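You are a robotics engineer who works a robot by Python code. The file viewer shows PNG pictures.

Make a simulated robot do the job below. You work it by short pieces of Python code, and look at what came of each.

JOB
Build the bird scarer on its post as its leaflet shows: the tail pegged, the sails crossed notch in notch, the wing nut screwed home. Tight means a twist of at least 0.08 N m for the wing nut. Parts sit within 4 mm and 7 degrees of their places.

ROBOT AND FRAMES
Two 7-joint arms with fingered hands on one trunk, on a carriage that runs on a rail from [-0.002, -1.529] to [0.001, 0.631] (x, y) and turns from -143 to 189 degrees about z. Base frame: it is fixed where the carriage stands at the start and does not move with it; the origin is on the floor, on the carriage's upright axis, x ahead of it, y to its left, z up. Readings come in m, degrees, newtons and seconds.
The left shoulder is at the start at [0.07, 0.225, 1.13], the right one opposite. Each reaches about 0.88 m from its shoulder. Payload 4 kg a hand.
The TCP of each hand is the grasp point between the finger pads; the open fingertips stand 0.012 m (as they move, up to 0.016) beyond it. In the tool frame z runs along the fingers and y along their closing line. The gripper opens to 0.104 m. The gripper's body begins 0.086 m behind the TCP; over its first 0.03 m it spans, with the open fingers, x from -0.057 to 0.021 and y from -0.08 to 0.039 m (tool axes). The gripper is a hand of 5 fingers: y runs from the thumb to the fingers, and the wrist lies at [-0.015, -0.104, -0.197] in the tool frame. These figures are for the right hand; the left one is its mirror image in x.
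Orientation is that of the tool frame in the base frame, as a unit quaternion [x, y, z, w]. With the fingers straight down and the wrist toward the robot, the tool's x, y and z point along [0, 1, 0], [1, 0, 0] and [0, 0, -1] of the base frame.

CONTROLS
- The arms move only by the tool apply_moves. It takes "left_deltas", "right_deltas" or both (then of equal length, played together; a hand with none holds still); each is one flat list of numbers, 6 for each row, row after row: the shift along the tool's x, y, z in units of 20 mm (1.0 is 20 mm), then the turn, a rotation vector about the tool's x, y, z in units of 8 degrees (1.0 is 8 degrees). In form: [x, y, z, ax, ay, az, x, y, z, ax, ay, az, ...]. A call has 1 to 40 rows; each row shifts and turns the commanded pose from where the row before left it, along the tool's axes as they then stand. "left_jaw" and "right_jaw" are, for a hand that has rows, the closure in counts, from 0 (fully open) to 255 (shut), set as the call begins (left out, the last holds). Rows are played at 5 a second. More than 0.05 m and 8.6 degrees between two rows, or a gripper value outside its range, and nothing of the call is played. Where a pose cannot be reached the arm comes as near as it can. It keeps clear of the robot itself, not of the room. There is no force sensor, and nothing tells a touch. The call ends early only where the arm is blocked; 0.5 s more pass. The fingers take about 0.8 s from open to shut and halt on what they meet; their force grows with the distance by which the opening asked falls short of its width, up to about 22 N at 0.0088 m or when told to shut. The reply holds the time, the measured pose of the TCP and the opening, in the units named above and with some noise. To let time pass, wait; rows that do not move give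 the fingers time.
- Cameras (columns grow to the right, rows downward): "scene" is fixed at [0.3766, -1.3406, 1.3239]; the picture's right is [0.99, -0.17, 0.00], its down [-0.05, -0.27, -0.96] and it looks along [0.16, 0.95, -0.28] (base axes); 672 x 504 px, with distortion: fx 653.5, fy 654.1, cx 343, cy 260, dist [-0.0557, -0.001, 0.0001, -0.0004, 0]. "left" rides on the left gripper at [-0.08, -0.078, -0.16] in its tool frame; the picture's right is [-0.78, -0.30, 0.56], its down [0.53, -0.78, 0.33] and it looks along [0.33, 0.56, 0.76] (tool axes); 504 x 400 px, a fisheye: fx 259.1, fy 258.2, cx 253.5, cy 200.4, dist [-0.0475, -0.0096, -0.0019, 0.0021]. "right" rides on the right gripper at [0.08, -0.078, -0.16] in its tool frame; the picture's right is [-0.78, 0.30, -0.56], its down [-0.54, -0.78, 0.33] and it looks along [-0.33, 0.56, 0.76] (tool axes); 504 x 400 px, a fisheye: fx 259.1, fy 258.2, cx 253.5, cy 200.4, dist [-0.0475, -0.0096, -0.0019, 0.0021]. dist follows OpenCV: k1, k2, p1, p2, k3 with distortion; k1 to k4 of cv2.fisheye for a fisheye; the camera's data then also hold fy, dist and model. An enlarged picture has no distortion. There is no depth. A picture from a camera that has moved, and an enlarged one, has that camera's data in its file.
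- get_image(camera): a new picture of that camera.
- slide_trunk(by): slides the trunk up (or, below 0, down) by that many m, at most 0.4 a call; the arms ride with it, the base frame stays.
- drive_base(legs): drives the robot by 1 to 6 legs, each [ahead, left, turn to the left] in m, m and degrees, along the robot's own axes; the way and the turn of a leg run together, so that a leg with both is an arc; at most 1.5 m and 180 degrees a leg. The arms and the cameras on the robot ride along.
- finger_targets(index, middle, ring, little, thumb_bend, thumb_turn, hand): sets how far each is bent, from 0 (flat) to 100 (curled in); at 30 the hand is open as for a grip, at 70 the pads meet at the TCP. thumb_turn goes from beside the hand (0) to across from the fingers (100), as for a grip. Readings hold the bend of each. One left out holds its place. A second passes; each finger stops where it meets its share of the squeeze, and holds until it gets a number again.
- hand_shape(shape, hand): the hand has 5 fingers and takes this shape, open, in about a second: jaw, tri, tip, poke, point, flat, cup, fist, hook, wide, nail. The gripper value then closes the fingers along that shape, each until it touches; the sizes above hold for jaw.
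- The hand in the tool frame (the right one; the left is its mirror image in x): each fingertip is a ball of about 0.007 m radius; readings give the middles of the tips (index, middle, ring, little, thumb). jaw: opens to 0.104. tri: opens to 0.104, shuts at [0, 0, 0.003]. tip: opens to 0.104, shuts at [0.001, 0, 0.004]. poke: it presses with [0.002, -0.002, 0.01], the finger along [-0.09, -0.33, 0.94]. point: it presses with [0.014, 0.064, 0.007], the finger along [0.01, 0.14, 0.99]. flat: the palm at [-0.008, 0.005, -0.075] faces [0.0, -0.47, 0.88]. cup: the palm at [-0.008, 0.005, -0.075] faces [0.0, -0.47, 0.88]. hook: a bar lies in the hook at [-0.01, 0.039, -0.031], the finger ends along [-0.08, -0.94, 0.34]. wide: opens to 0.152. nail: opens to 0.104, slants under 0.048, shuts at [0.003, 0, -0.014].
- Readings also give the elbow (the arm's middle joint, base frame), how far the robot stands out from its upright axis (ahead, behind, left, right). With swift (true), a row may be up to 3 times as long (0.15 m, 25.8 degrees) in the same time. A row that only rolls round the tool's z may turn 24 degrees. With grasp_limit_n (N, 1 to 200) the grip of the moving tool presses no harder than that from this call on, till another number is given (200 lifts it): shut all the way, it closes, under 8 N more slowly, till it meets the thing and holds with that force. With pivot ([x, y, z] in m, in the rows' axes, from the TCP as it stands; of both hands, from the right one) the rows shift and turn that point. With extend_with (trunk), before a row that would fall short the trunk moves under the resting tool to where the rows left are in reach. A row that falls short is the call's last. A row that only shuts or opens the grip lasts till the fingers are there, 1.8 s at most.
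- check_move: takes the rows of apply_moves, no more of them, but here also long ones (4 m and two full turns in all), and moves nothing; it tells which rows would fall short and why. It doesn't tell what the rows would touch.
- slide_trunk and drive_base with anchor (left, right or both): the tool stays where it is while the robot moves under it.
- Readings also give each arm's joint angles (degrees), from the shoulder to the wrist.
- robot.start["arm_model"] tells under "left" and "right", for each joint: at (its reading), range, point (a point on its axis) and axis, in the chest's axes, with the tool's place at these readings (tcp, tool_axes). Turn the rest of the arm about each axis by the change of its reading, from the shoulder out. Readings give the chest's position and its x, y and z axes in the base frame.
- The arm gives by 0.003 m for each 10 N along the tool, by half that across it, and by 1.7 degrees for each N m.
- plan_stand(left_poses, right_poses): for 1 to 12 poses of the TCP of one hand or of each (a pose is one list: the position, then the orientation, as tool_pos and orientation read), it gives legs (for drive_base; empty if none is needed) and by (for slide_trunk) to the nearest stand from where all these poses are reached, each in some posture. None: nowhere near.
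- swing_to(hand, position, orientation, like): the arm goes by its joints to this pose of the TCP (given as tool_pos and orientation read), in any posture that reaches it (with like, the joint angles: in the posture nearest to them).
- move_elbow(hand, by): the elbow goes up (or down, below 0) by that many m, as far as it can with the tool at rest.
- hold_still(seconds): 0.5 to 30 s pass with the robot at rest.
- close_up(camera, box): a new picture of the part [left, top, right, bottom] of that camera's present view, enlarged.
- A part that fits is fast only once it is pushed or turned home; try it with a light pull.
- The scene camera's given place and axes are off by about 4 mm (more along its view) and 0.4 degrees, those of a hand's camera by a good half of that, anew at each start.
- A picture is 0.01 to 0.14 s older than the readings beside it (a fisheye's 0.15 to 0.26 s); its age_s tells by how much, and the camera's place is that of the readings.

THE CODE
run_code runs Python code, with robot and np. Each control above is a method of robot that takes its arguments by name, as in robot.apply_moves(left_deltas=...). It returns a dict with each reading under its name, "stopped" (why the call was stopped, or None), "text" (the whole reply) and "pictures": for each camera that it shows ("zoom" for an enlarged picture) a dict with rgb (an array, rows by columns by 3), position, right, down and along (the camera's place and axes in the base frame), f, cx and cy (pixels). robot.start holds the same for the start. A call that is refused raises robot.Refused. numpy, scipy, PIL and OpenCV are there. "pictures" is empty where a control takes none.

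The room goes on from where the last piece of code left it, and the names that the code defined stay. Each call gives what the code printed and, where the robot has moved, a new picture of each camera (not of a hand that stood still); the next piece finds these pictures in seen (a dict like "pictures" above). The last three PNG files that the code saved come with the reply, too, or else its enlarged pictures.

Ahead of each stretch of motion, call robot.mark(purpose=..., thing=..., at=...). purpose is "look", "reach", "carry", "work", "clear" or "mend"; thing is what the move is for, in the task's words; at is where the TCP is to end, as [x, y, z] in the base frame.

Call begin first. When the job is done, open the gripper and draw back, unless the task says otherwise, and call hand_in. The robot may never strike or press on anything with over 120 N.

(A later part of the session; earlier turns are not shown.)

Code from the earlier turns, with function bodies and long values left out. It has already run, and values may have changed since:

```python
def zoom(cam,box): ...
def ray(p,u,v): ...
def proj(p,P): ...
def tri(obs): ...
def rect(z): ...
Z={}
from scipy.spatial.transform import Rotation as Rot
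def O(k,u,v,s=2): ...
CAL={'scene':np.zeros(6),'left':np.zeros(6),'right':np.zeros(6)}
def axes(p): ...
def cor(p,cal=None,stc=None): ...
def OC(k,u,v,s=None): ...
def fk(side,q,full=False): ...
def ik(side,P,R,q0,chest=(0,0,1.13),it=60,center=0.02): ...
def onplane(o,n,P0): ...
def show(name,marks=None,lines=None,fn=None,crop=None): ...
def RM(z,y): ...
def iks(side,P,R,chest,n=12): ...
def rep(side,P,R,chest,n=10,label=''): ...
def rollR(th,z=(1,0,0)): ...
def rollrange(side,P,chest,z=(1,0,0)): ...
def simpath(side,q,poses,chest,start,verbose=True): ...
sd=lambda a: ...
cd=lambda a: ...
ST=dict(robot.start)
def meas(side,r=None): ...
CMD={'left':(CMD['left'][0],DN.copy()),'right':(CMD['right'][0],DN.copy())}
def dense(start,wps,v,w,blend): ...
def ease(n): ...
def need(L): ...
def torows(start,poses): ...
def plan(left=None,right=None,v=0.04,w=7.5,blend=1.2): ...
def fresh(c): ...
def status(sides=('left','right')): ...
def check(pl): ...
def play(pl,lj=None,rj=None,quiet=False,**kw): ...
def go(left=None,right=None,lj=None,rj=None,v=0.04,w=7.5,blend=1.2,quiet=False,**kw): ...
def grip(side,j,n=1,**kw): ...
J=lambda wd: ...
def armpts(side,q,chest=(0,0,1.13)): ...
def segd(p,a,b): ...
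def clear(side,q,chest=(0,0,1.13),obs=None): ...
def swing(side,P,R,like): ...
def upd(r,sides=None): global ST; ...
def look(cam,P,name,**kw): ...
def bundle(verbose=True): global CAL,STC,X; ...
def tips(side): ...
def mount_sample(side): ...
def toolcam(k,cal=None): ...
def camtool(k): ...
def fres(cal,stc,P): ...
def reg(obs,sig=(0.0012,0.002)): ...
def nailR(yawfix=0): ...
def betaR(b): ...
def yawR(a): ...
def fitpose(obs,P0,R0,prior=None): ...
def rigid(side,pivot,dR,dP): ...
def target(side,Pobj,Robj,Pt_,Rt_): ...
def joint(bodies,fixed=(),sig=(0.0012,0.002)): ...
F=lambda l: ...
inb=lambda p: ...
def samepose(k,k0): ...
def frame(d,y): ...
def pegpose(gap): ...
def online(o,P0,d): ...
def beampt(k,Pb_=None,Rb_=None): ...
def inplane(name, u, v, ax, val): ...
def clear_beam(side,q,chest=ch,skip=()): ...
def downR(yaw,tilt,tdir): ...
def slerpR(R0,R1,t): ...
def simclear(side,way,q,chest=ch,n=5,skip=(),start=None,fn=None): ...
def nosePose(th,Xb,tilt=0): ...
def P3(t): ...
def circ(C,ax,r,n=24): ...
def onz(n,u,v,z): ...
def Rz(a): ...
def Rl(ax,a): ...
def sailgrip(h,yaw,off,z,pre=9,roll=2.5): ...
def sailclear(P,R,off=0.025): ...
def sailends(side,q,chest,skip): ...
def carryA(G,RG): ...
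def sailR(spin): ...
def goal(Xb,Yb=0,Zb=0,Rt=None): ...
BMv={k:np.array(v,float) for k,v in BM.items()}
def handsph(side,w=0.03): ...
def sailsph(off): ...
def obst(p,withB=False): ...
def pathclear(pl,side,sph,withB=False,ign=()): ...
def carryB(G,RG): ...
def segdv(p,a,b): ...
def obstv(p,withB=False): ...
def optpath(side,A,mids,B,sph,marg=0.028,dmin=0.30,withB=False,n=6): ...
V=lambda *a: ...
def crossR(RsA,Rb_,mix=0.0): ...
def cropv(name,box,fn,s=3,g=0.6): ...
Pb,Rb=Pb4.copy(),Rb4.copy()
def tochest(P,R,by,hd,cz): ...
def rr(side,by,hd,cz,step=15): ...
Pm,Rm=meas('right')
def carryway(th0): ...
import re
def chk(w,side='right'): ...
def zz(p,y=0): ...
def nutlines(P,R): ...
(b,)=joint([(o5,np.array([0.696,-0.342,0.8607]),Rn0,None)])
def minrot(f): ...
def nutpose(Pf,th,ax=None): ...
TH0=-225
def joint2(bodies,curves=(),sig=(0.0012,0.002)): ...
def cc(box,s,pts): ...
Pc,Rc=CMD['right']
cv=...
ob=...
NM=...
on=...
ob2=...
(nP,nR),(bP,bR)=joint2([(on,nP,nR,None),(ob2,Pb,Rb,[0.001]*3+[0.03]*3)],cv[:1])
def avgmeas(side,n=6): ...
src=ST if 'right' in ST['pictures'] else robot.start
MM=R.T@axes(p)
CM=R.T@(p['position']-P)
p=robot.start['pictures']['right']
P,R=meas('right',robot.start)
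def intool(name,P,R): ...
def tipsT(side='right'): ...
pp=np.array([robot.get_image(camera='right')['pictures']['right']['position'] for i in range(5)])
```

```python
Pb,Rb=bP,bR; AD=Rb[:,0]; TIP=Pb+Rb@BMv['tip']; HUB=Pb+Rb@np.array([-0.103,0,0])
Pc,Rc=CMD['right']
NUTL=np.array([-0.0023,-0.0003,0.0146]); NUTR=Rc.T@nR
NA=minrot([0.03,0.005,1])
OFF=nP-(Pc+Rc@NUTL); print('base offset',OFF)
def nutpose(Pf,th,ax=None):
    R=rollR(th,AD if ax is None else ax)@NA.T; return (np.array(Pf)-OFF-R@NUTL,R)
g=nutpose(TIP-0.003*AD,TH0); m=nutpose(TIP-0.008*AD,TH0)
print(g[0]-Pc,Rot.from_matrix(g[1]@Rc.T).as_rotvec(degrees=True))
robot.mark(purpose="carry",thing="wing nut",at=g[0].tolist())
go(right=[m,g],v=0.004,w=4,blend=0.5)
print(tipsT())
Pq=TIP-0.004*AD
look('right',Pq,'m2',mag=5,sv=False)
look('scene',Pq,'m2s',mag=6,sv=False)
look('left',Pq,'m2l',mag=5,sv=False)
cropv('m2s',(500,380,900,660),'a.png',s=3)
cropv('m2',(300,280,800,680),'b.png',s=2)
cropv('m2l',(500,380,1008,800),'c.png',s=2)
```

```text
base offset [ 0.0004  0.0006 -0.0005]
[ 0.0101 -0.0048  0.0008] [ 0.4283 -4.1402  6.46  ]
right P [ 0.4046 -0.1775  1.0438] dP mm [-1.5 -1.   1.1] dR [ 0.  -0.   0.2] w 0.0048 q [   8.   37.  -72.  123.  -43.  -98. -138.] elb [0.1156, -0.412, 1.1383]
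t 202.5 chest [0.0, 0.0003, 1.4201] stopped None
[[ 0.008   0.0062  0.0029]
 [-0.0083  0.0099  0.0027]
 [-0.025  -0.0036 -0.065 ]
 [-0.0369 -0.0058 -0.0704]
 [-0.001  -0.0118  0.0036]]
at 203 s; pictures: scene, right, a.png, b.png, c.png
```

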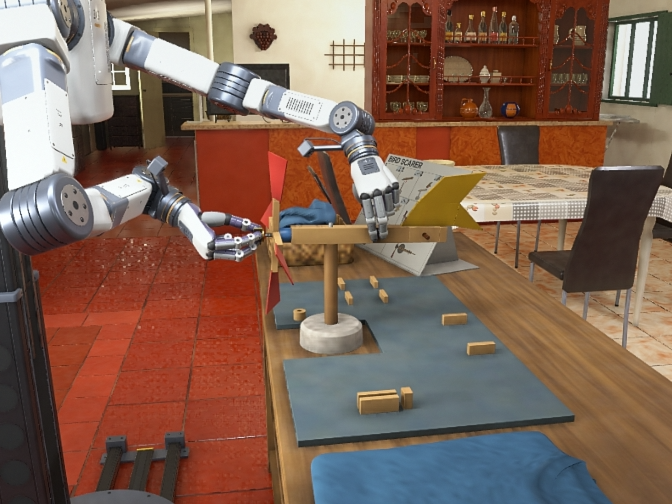

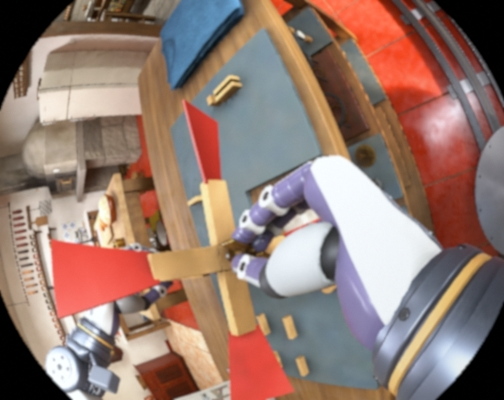

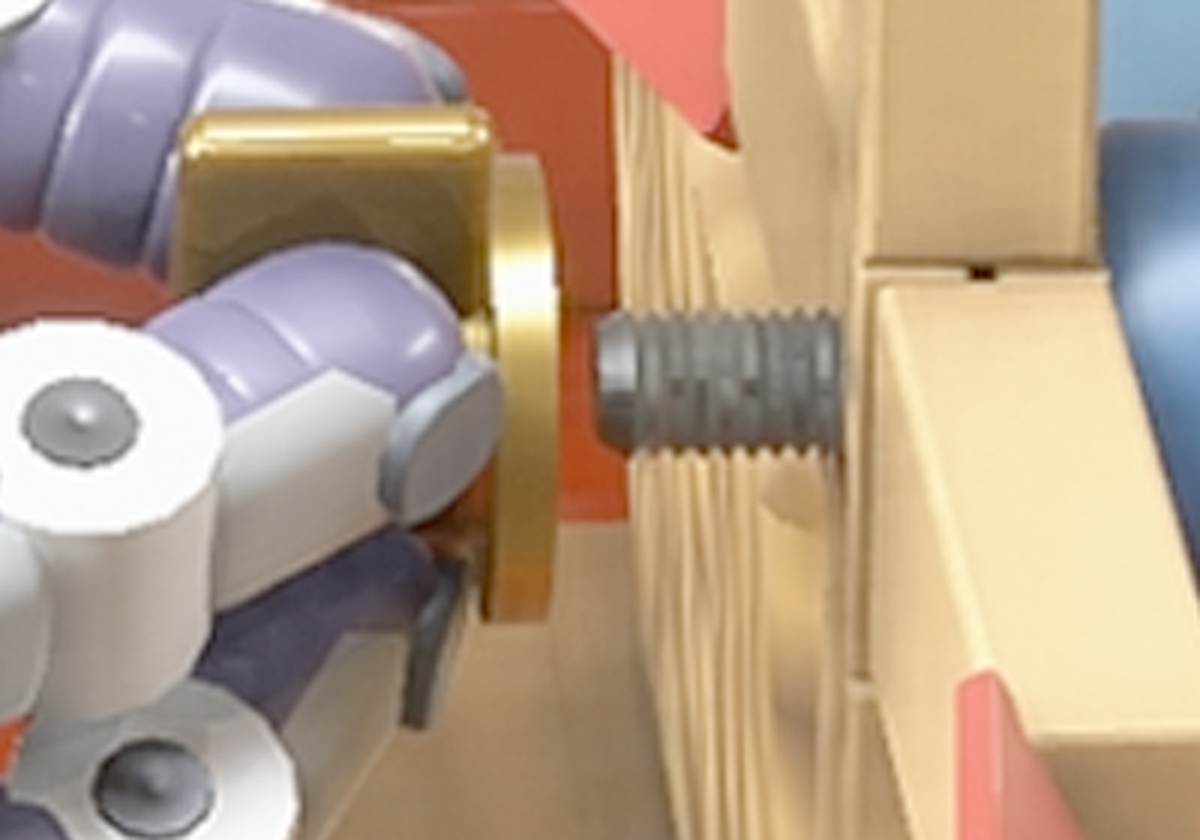

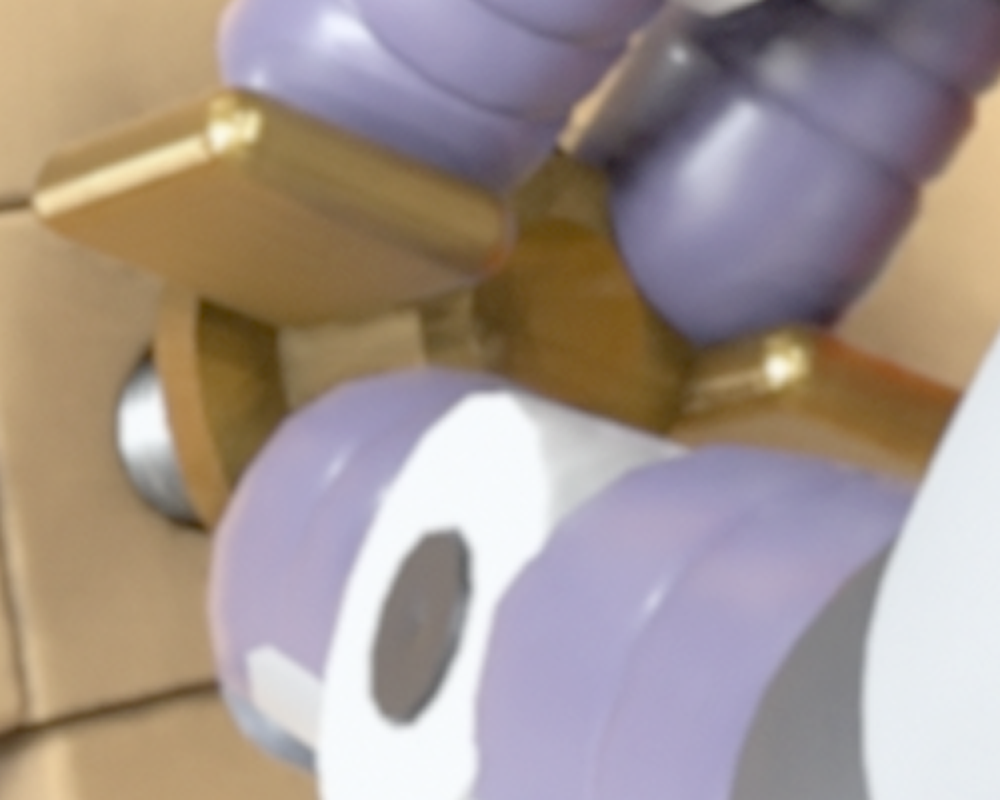

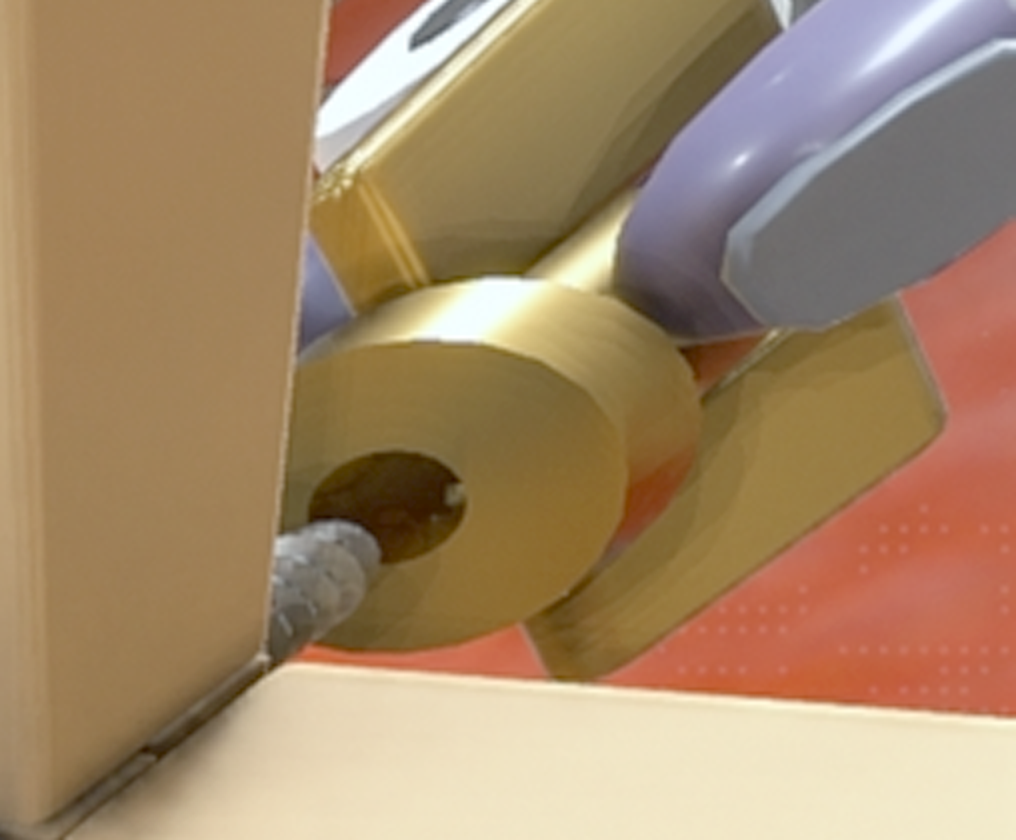

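```python
OFF=OFF+np.array([0.0002,0,-0.0003])
g=nutpose(TIP+0.003*AD,TH0)
robot.mark(purpose="work",thing="wing nut",at=g[0].tolist())
go(right=[g],v=0.002)
print(tipsT())
def nl(n,l=True):
    Pq=TIP-0.004*AD
    look('right',Pq,n,mag=5,sv=False); look('scene',Pq,n+'s',mag=6,sv=False); look('left',Pq,n+'l',mag=5,sv=False)
    cropv(n+'s',(500,380,900,660),'a.png',s=3); cropv(n,(250,230,800,730),'b.png',s=2); cropv(n+'l',(450,330,1008,800),'c.png',s=2)
nl('m3')
```

```text
right P [ 0.4092 -0.1767  1.0418] dP mm [-2.7 -0.5 -0.9] dR [0.2 0.  0. ] w 0.0047 q [   8.   36.  -71.  122.  -43.  -97. -138.] elb [0.1154, -0.4135, 1.1411]
t 203.4 chest [0.0, 0.0004, 1.4201] stopped None
[[ 0.008   0.0062  0.0029]
 [-0.0084  0.0112  0.0043]
 [-0.025  -0.0036 -0.065 ]
 [-0.0369 -0.0058 -0.0704]
 [-0.0013 -0.0106  0.0021]]
at 203 s; pictures: scene, right, a.png, b.png, c.png
```

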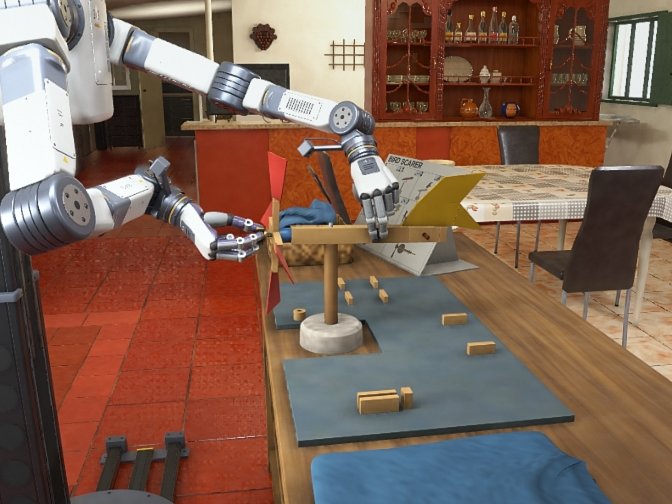

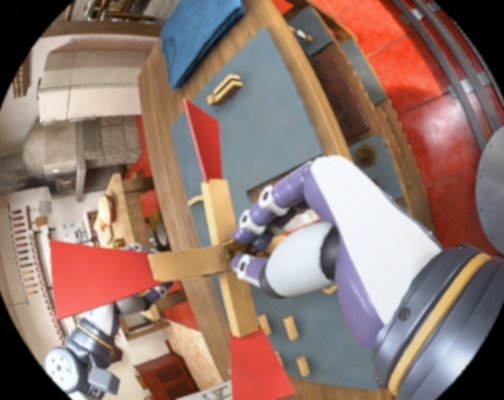

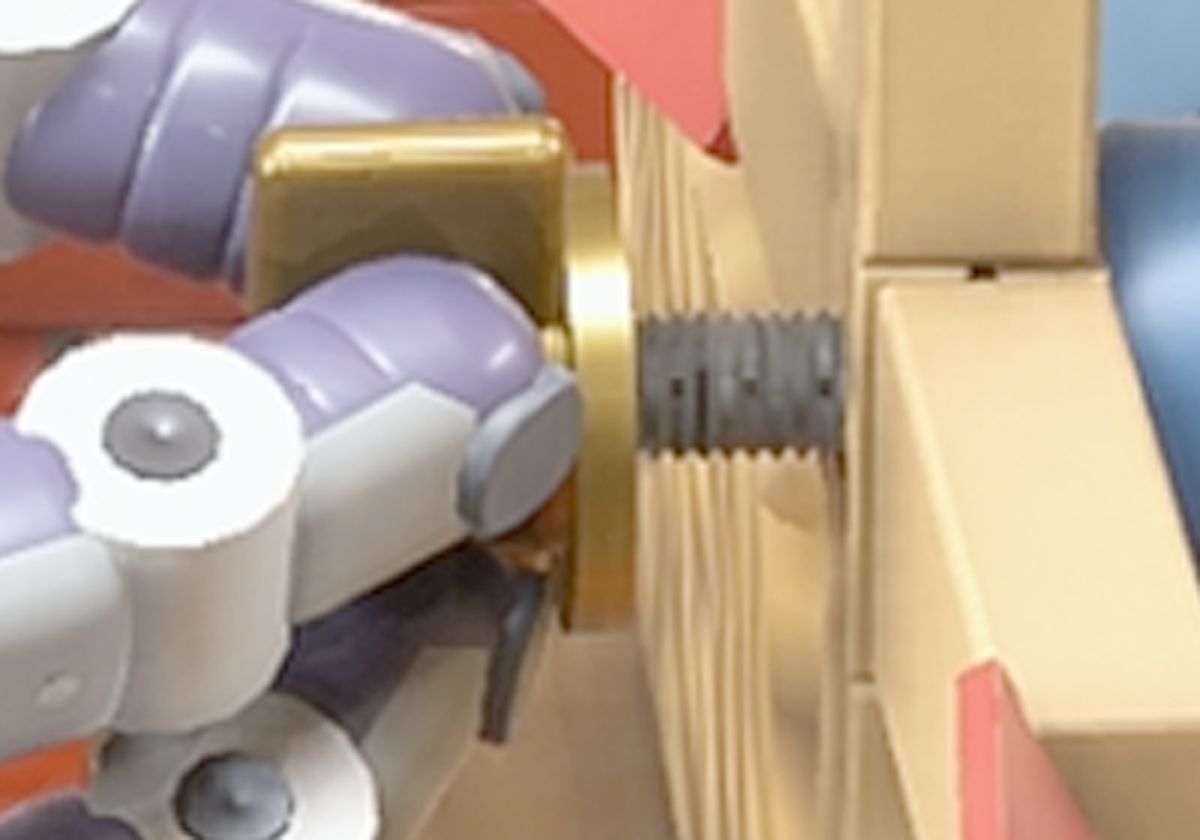

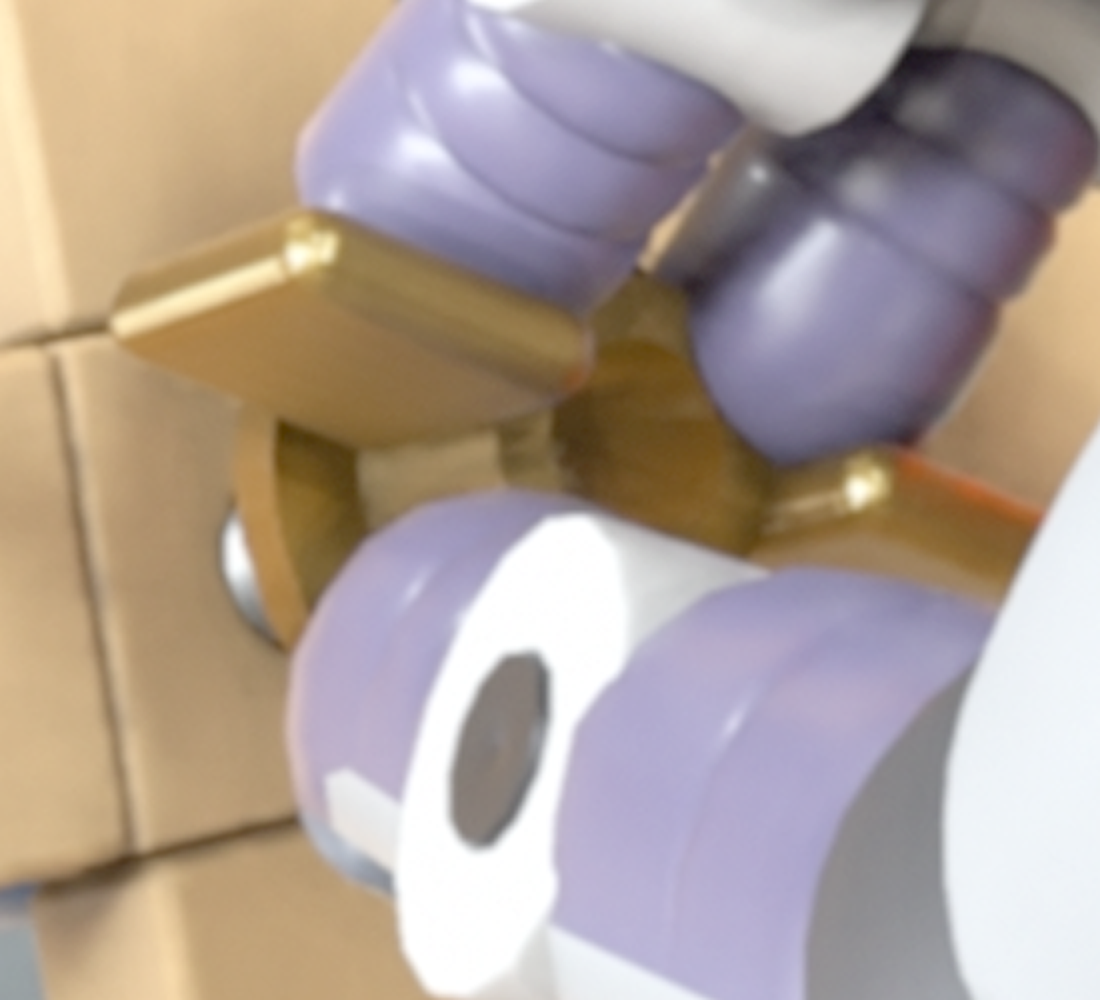

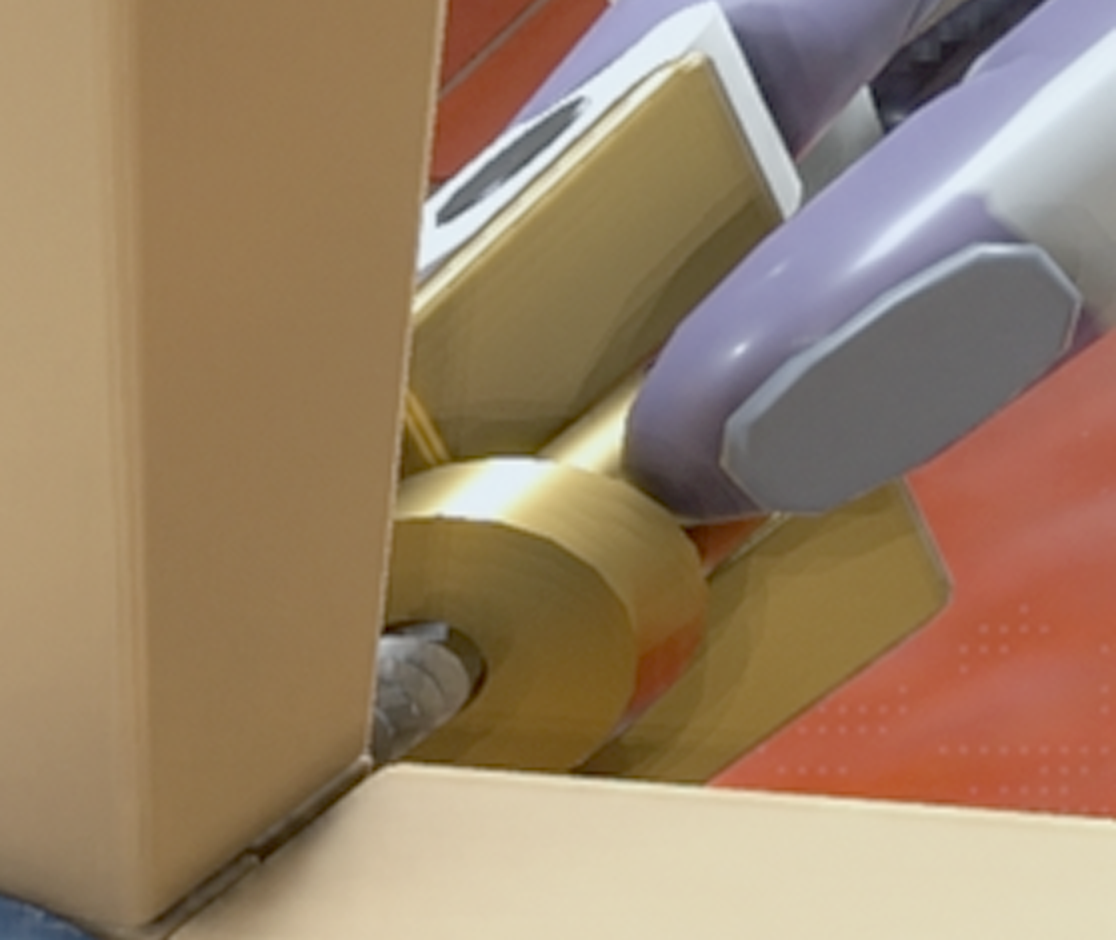

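```python
OFF=OFF+np.array([0,0,-0.0005])
PITCH=0.0015
def stroke(t0,t1,d0,d1,step=8.0):
    n=int(np.ceil(abs(t1-t0)/step))+1
    return {'right':[nutpose(TIP+(d0+(d1-d0)*s)*AD,t0+(t1-t0)*s) for s in ease(n)]}
pl=stroke(TH0,-135,0.003,0.004)
check(pl); play(pl)
print(tipsT()); nl('m4')
```

```text
every row is in reach
right fingertips at the last pose, as now bent (base frame): [[0.414, -0.177, 1.029], [0.414, -0.162, 1.038], [0.346, -0.165, 1.061], [0.341, -0.158, 1.07], [0.415, -0.183, 1.048]]
right P [ 0.4112 -0.1772  1.0386] dP mm [-1.5 -1.6 -0.7] dR [0.2 0.2 0.2] w 0.0055 q [-14.  55. -41. 127. -29. -25. -64.] elb [0.0352, -0.5013, 1.2217]
t 206.5 chest [0.0001, 0.0002, 1.4201] stopped None
[[ 0.008   0.0062  0.0029]
 [-0.0084  0.0112  0.0043]
 [-0.025  -0.0036 -0.065 ]
 [-0.0369 -0.0058 -0.0704]
 [-0.0013 -0.0106  0.0021]]
at 206 s; pictures: scene, right, a.png, b.png, c.png
```

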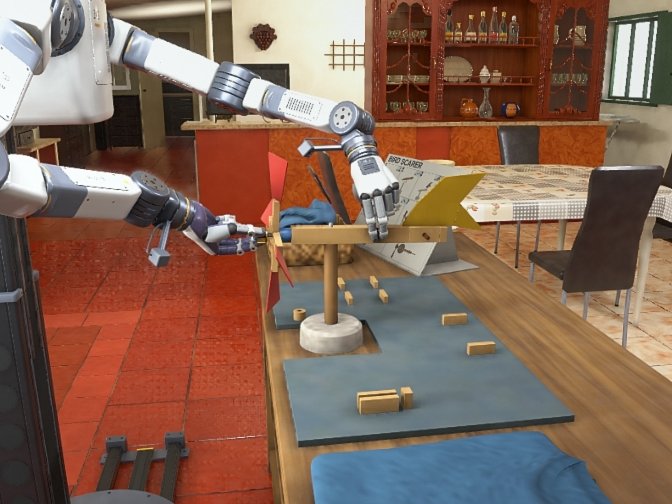

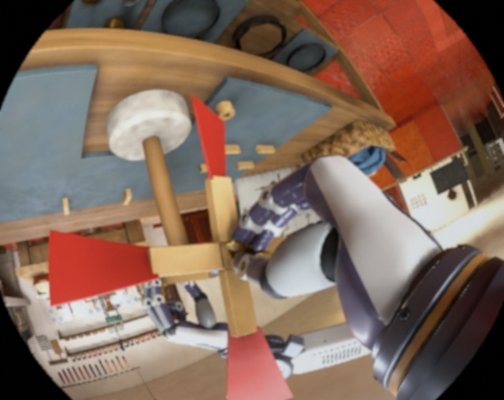

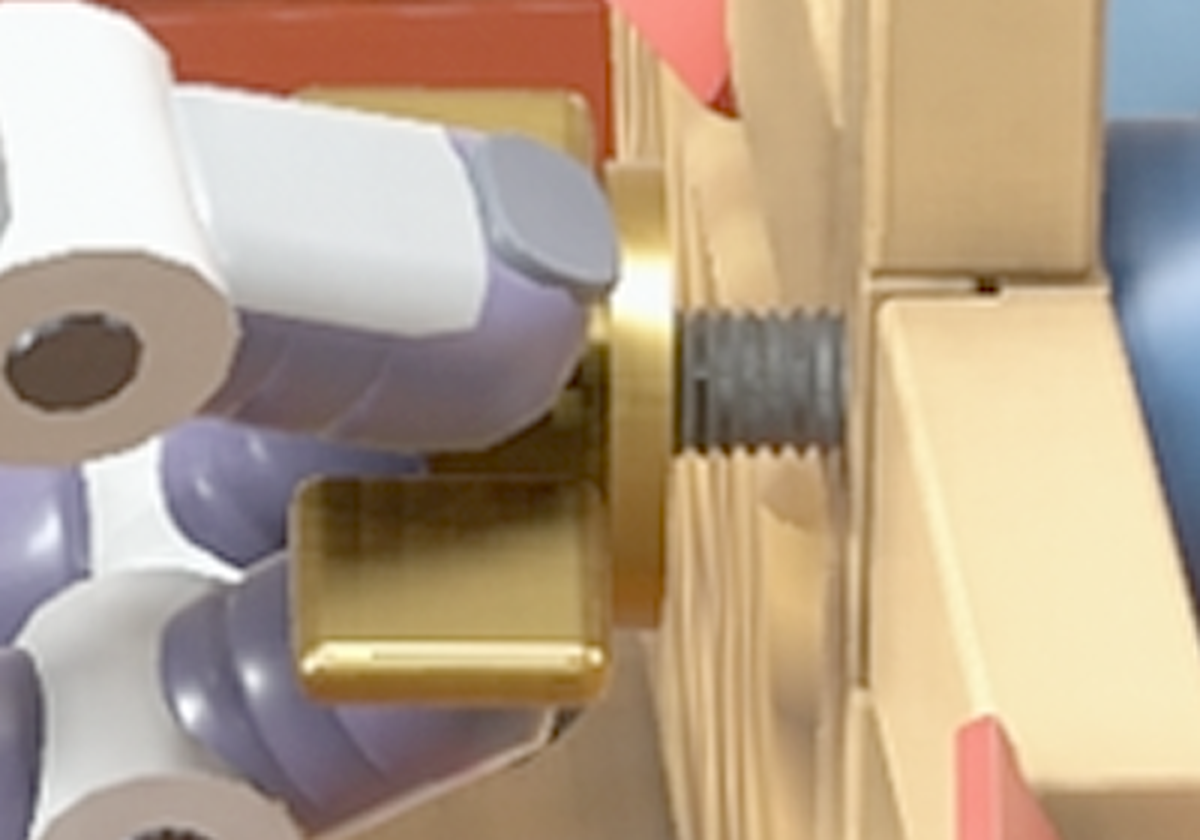

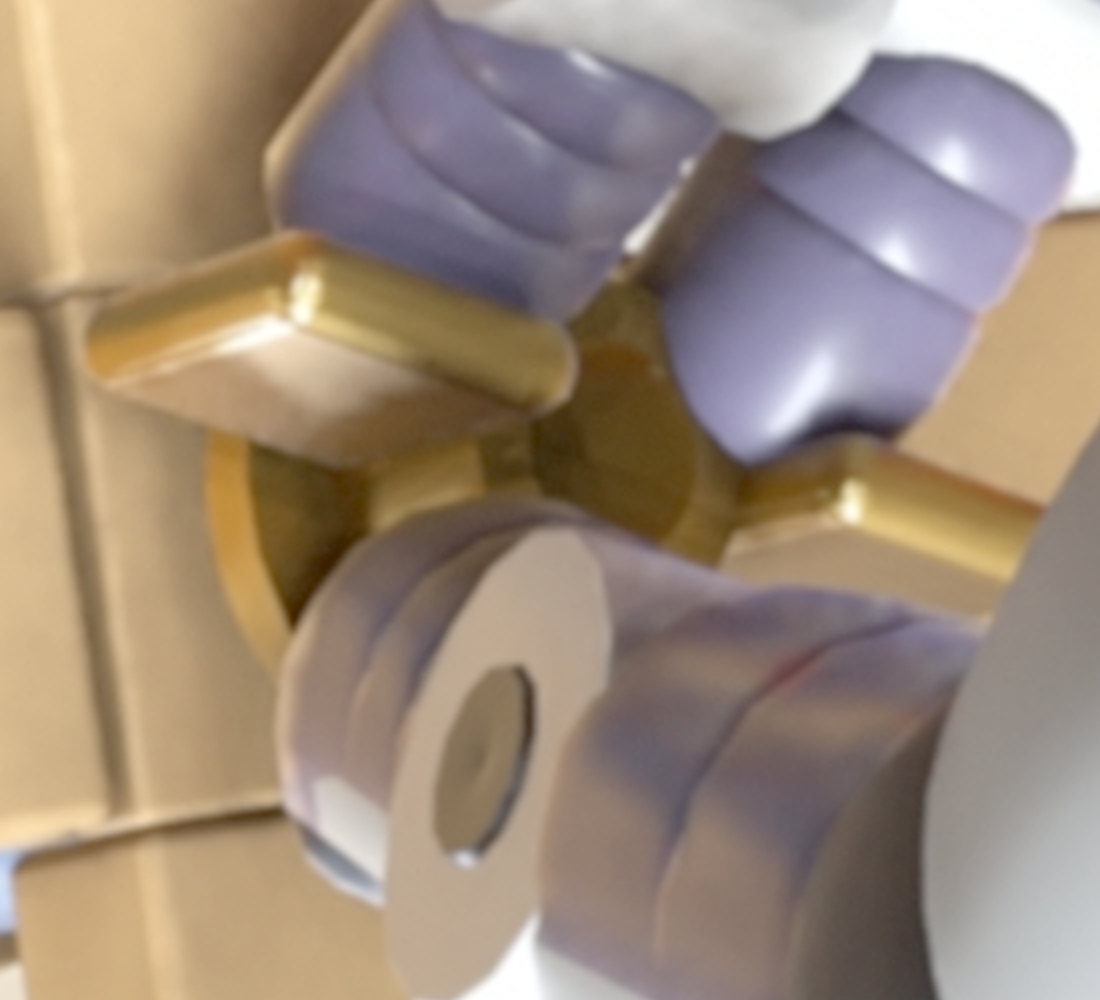

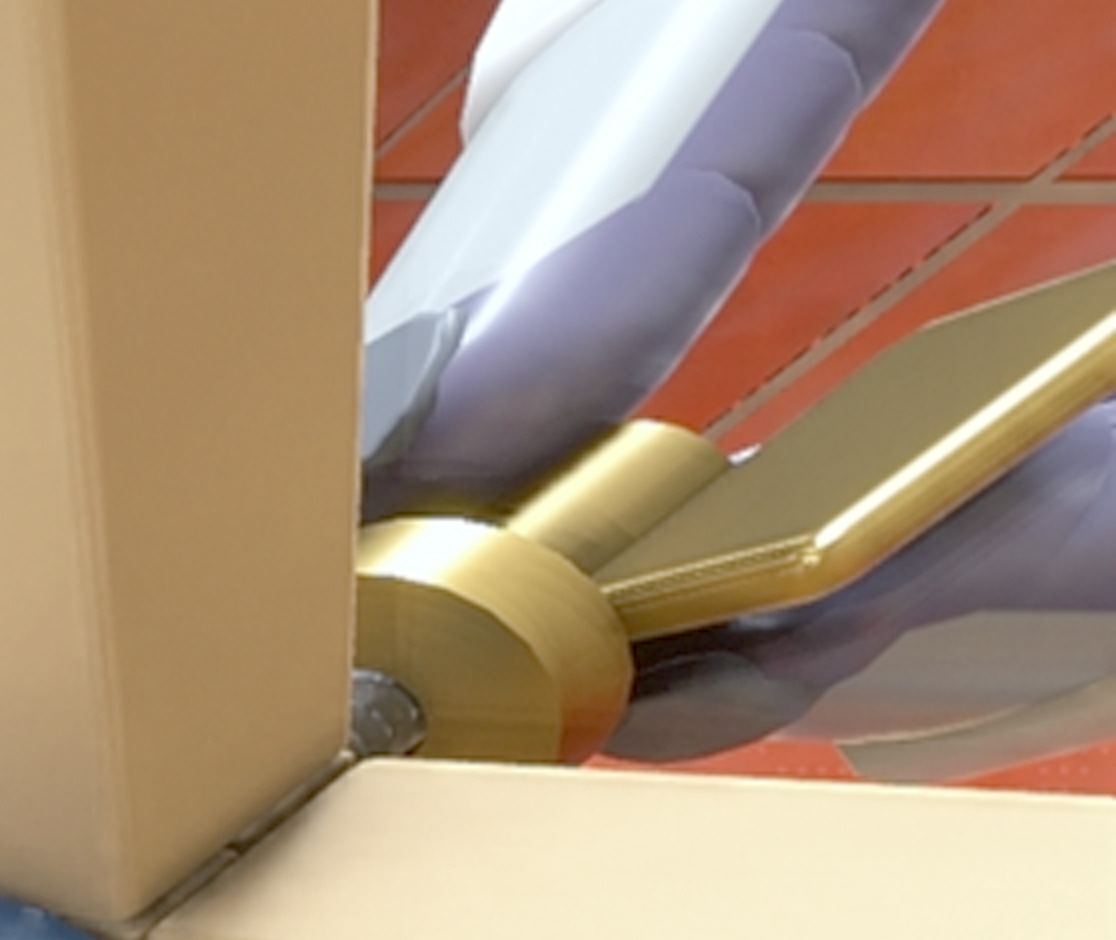

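```python
pl=stroke(-135,-105,0.004,0.007,step=6)
check(pl); play(pl)
print(tipsT()); nl('m5')
```

```text
every row is in reach
right fingertips at the last pose, as now bent (base frame): [[0.417, -0.171, 1.029], [0.418, -0.161, 1.044], [0.35, -0.175, 1.064], [0.345, -0.173, 1.076], [0.418, -0.185, 1.042]]
right P [ 0.4127 -0.1744  1.039 ] dP mm [-3.  -0.2  0.3] dR [-0.2 -0.1  0.2] w 0.0061 q [-29.  40. -19. 118. -31.   8. -49.] elb [-0.0387, -0.4391, 1.1821]
t 207.9 chest [-0.0001, -0.0, 1.4201] stopped None
[[ 0.008   0.0062  0.0029]
 [-0.0084  0.0112  0.0043]
 [-0.025  -0.0036 -0.065 ]
 [-0.0369 -0.0058 -0.0704]
 [-0.0013 -0.0106  0.0021]]
at 208 s; pictures: scene, right, a.png, b.png, c.png
```

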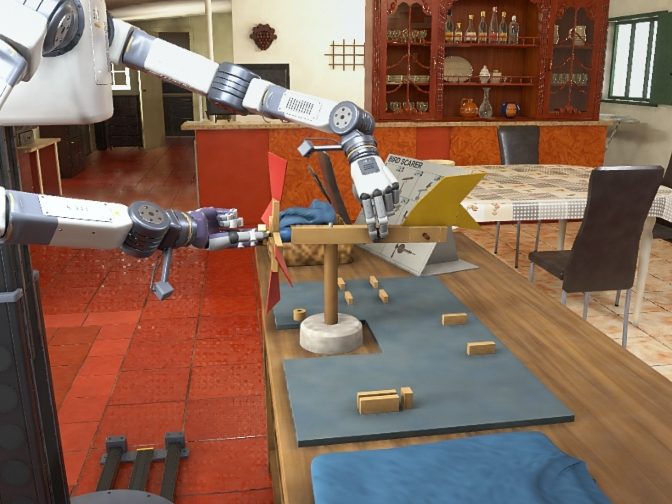

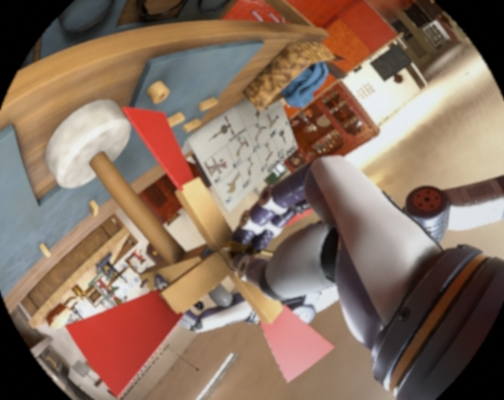

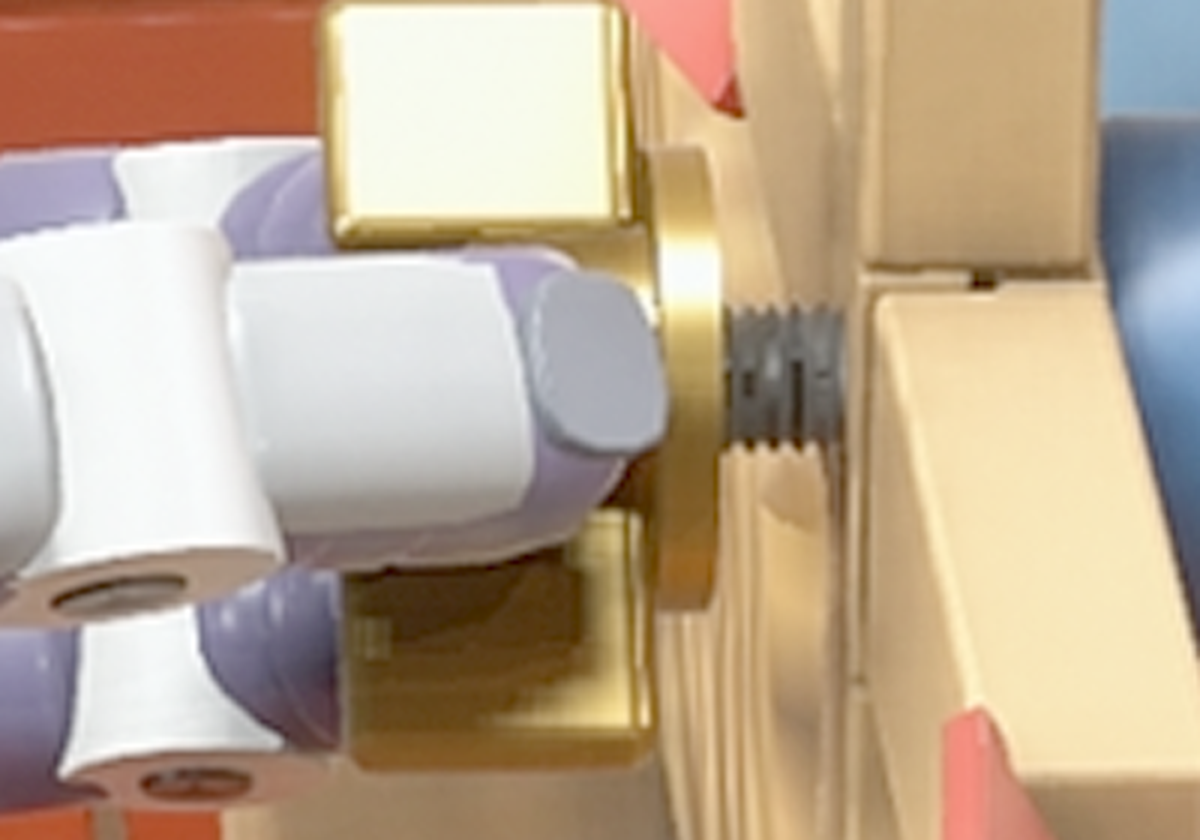

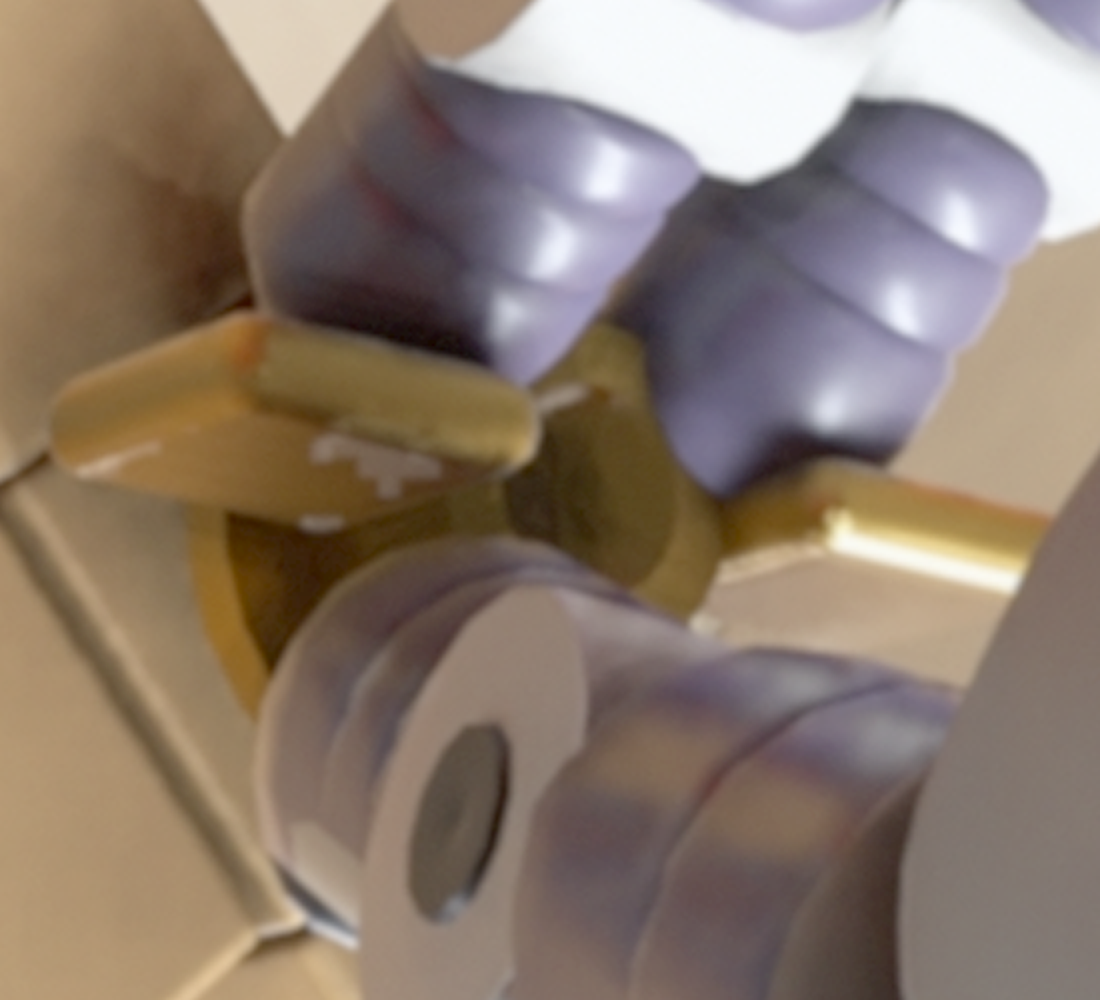

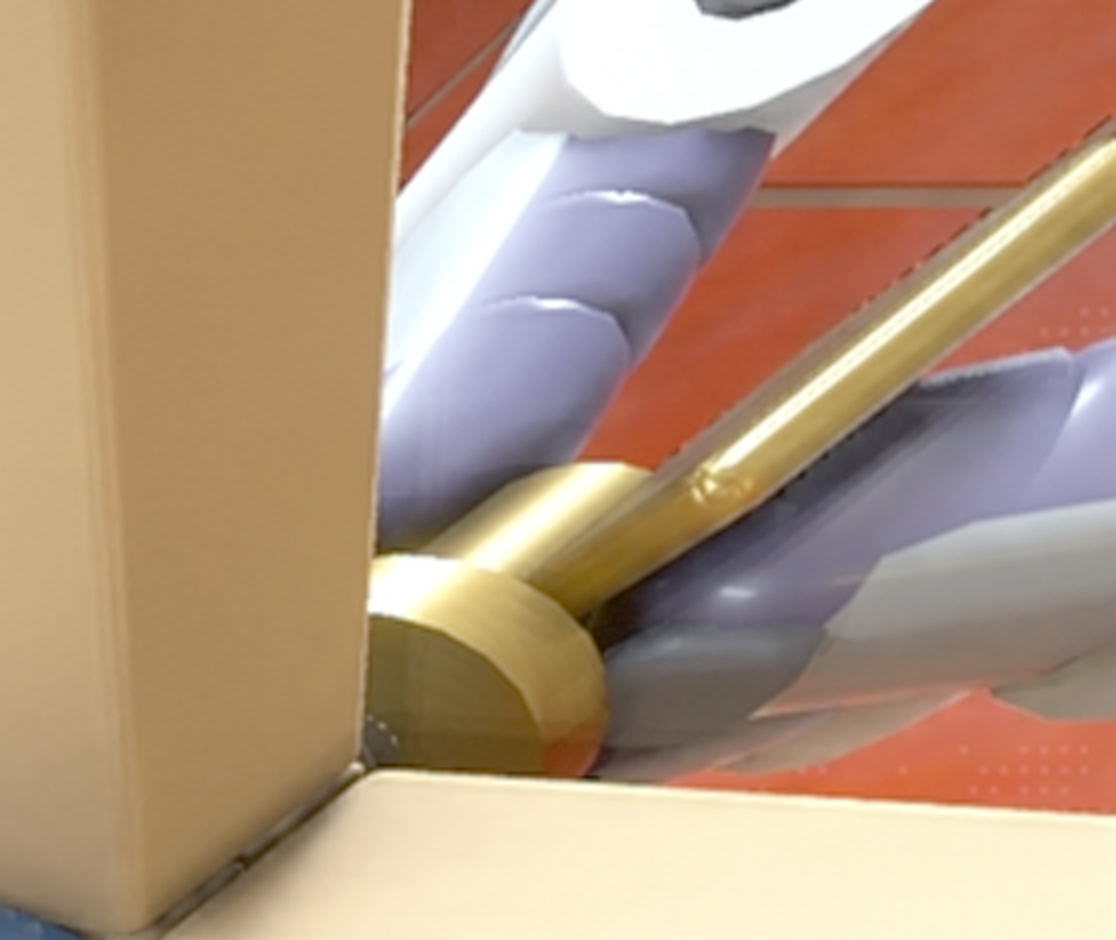

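```python
ths=np.arange(-95,400,15)
w=[nutpose(TIP+(0.007+PITCH*(t+105)/360)*AD,t) for t in ths]
s=chk(w); print(s); m=re.search(r'row (\d+)',s)
if m: print(ths[int(m.group(1))-1])
print(ST["right joints allow a turn about the tool's z of"])
```

```text
right hand would fall short: row 31, 32, 33 (row 31: joint 5, 7 at its end (1 is at the shoulder); short by 0.002 m and 15.0 degrees; another posture of the arm reaches the last pose; with extend_with the robot looks for a place from which the rows are in reach)
355
[180.0, -170.0]
at 208 s; pictures: scene
```

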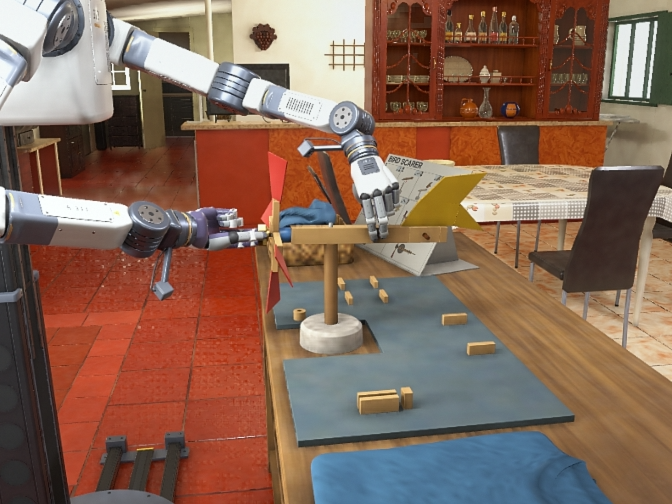

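```python
pl=stroke(-105,75,0.007,0.0078,step=8.2)
check(pl); play(pl)
print(tipsT()); nl('m6')
```

```text
every row is in reach
right fingertips at the last pose, as now bent (base frame): [[0.418, -0.178, 1.053], [0.419, -0.187, 1.038], [0.348, -0.18, 1.024], [0.342, -0.182, 1.012], [0.417, -0.164, 1.04]]
right P [ 0.4136 -0.1747  1.0436] dP mm [-3.  -1.2 -0.5] dR [-0.  -0.1  0. ] w 0.0038 q [-19.  13. -38. 101.  79.  76.  -1.] elb [-0.0269, -0.2868, 1.0995]
t 212.9 chest [0.0002, 0.0005, 1.4203] stopped None
[[ 0.0078  0.0047  0.0026]
 [-0.0098  0.0102  0.0032]
 [-0.025  -0.0036 -0.065 ]
 [-0.0369 -0.0058 -0.0704]
 [-0.0013 -0.0106  0.0021]]
at 213 s; pictures: scene, right, a.png, b.png, c.png
```

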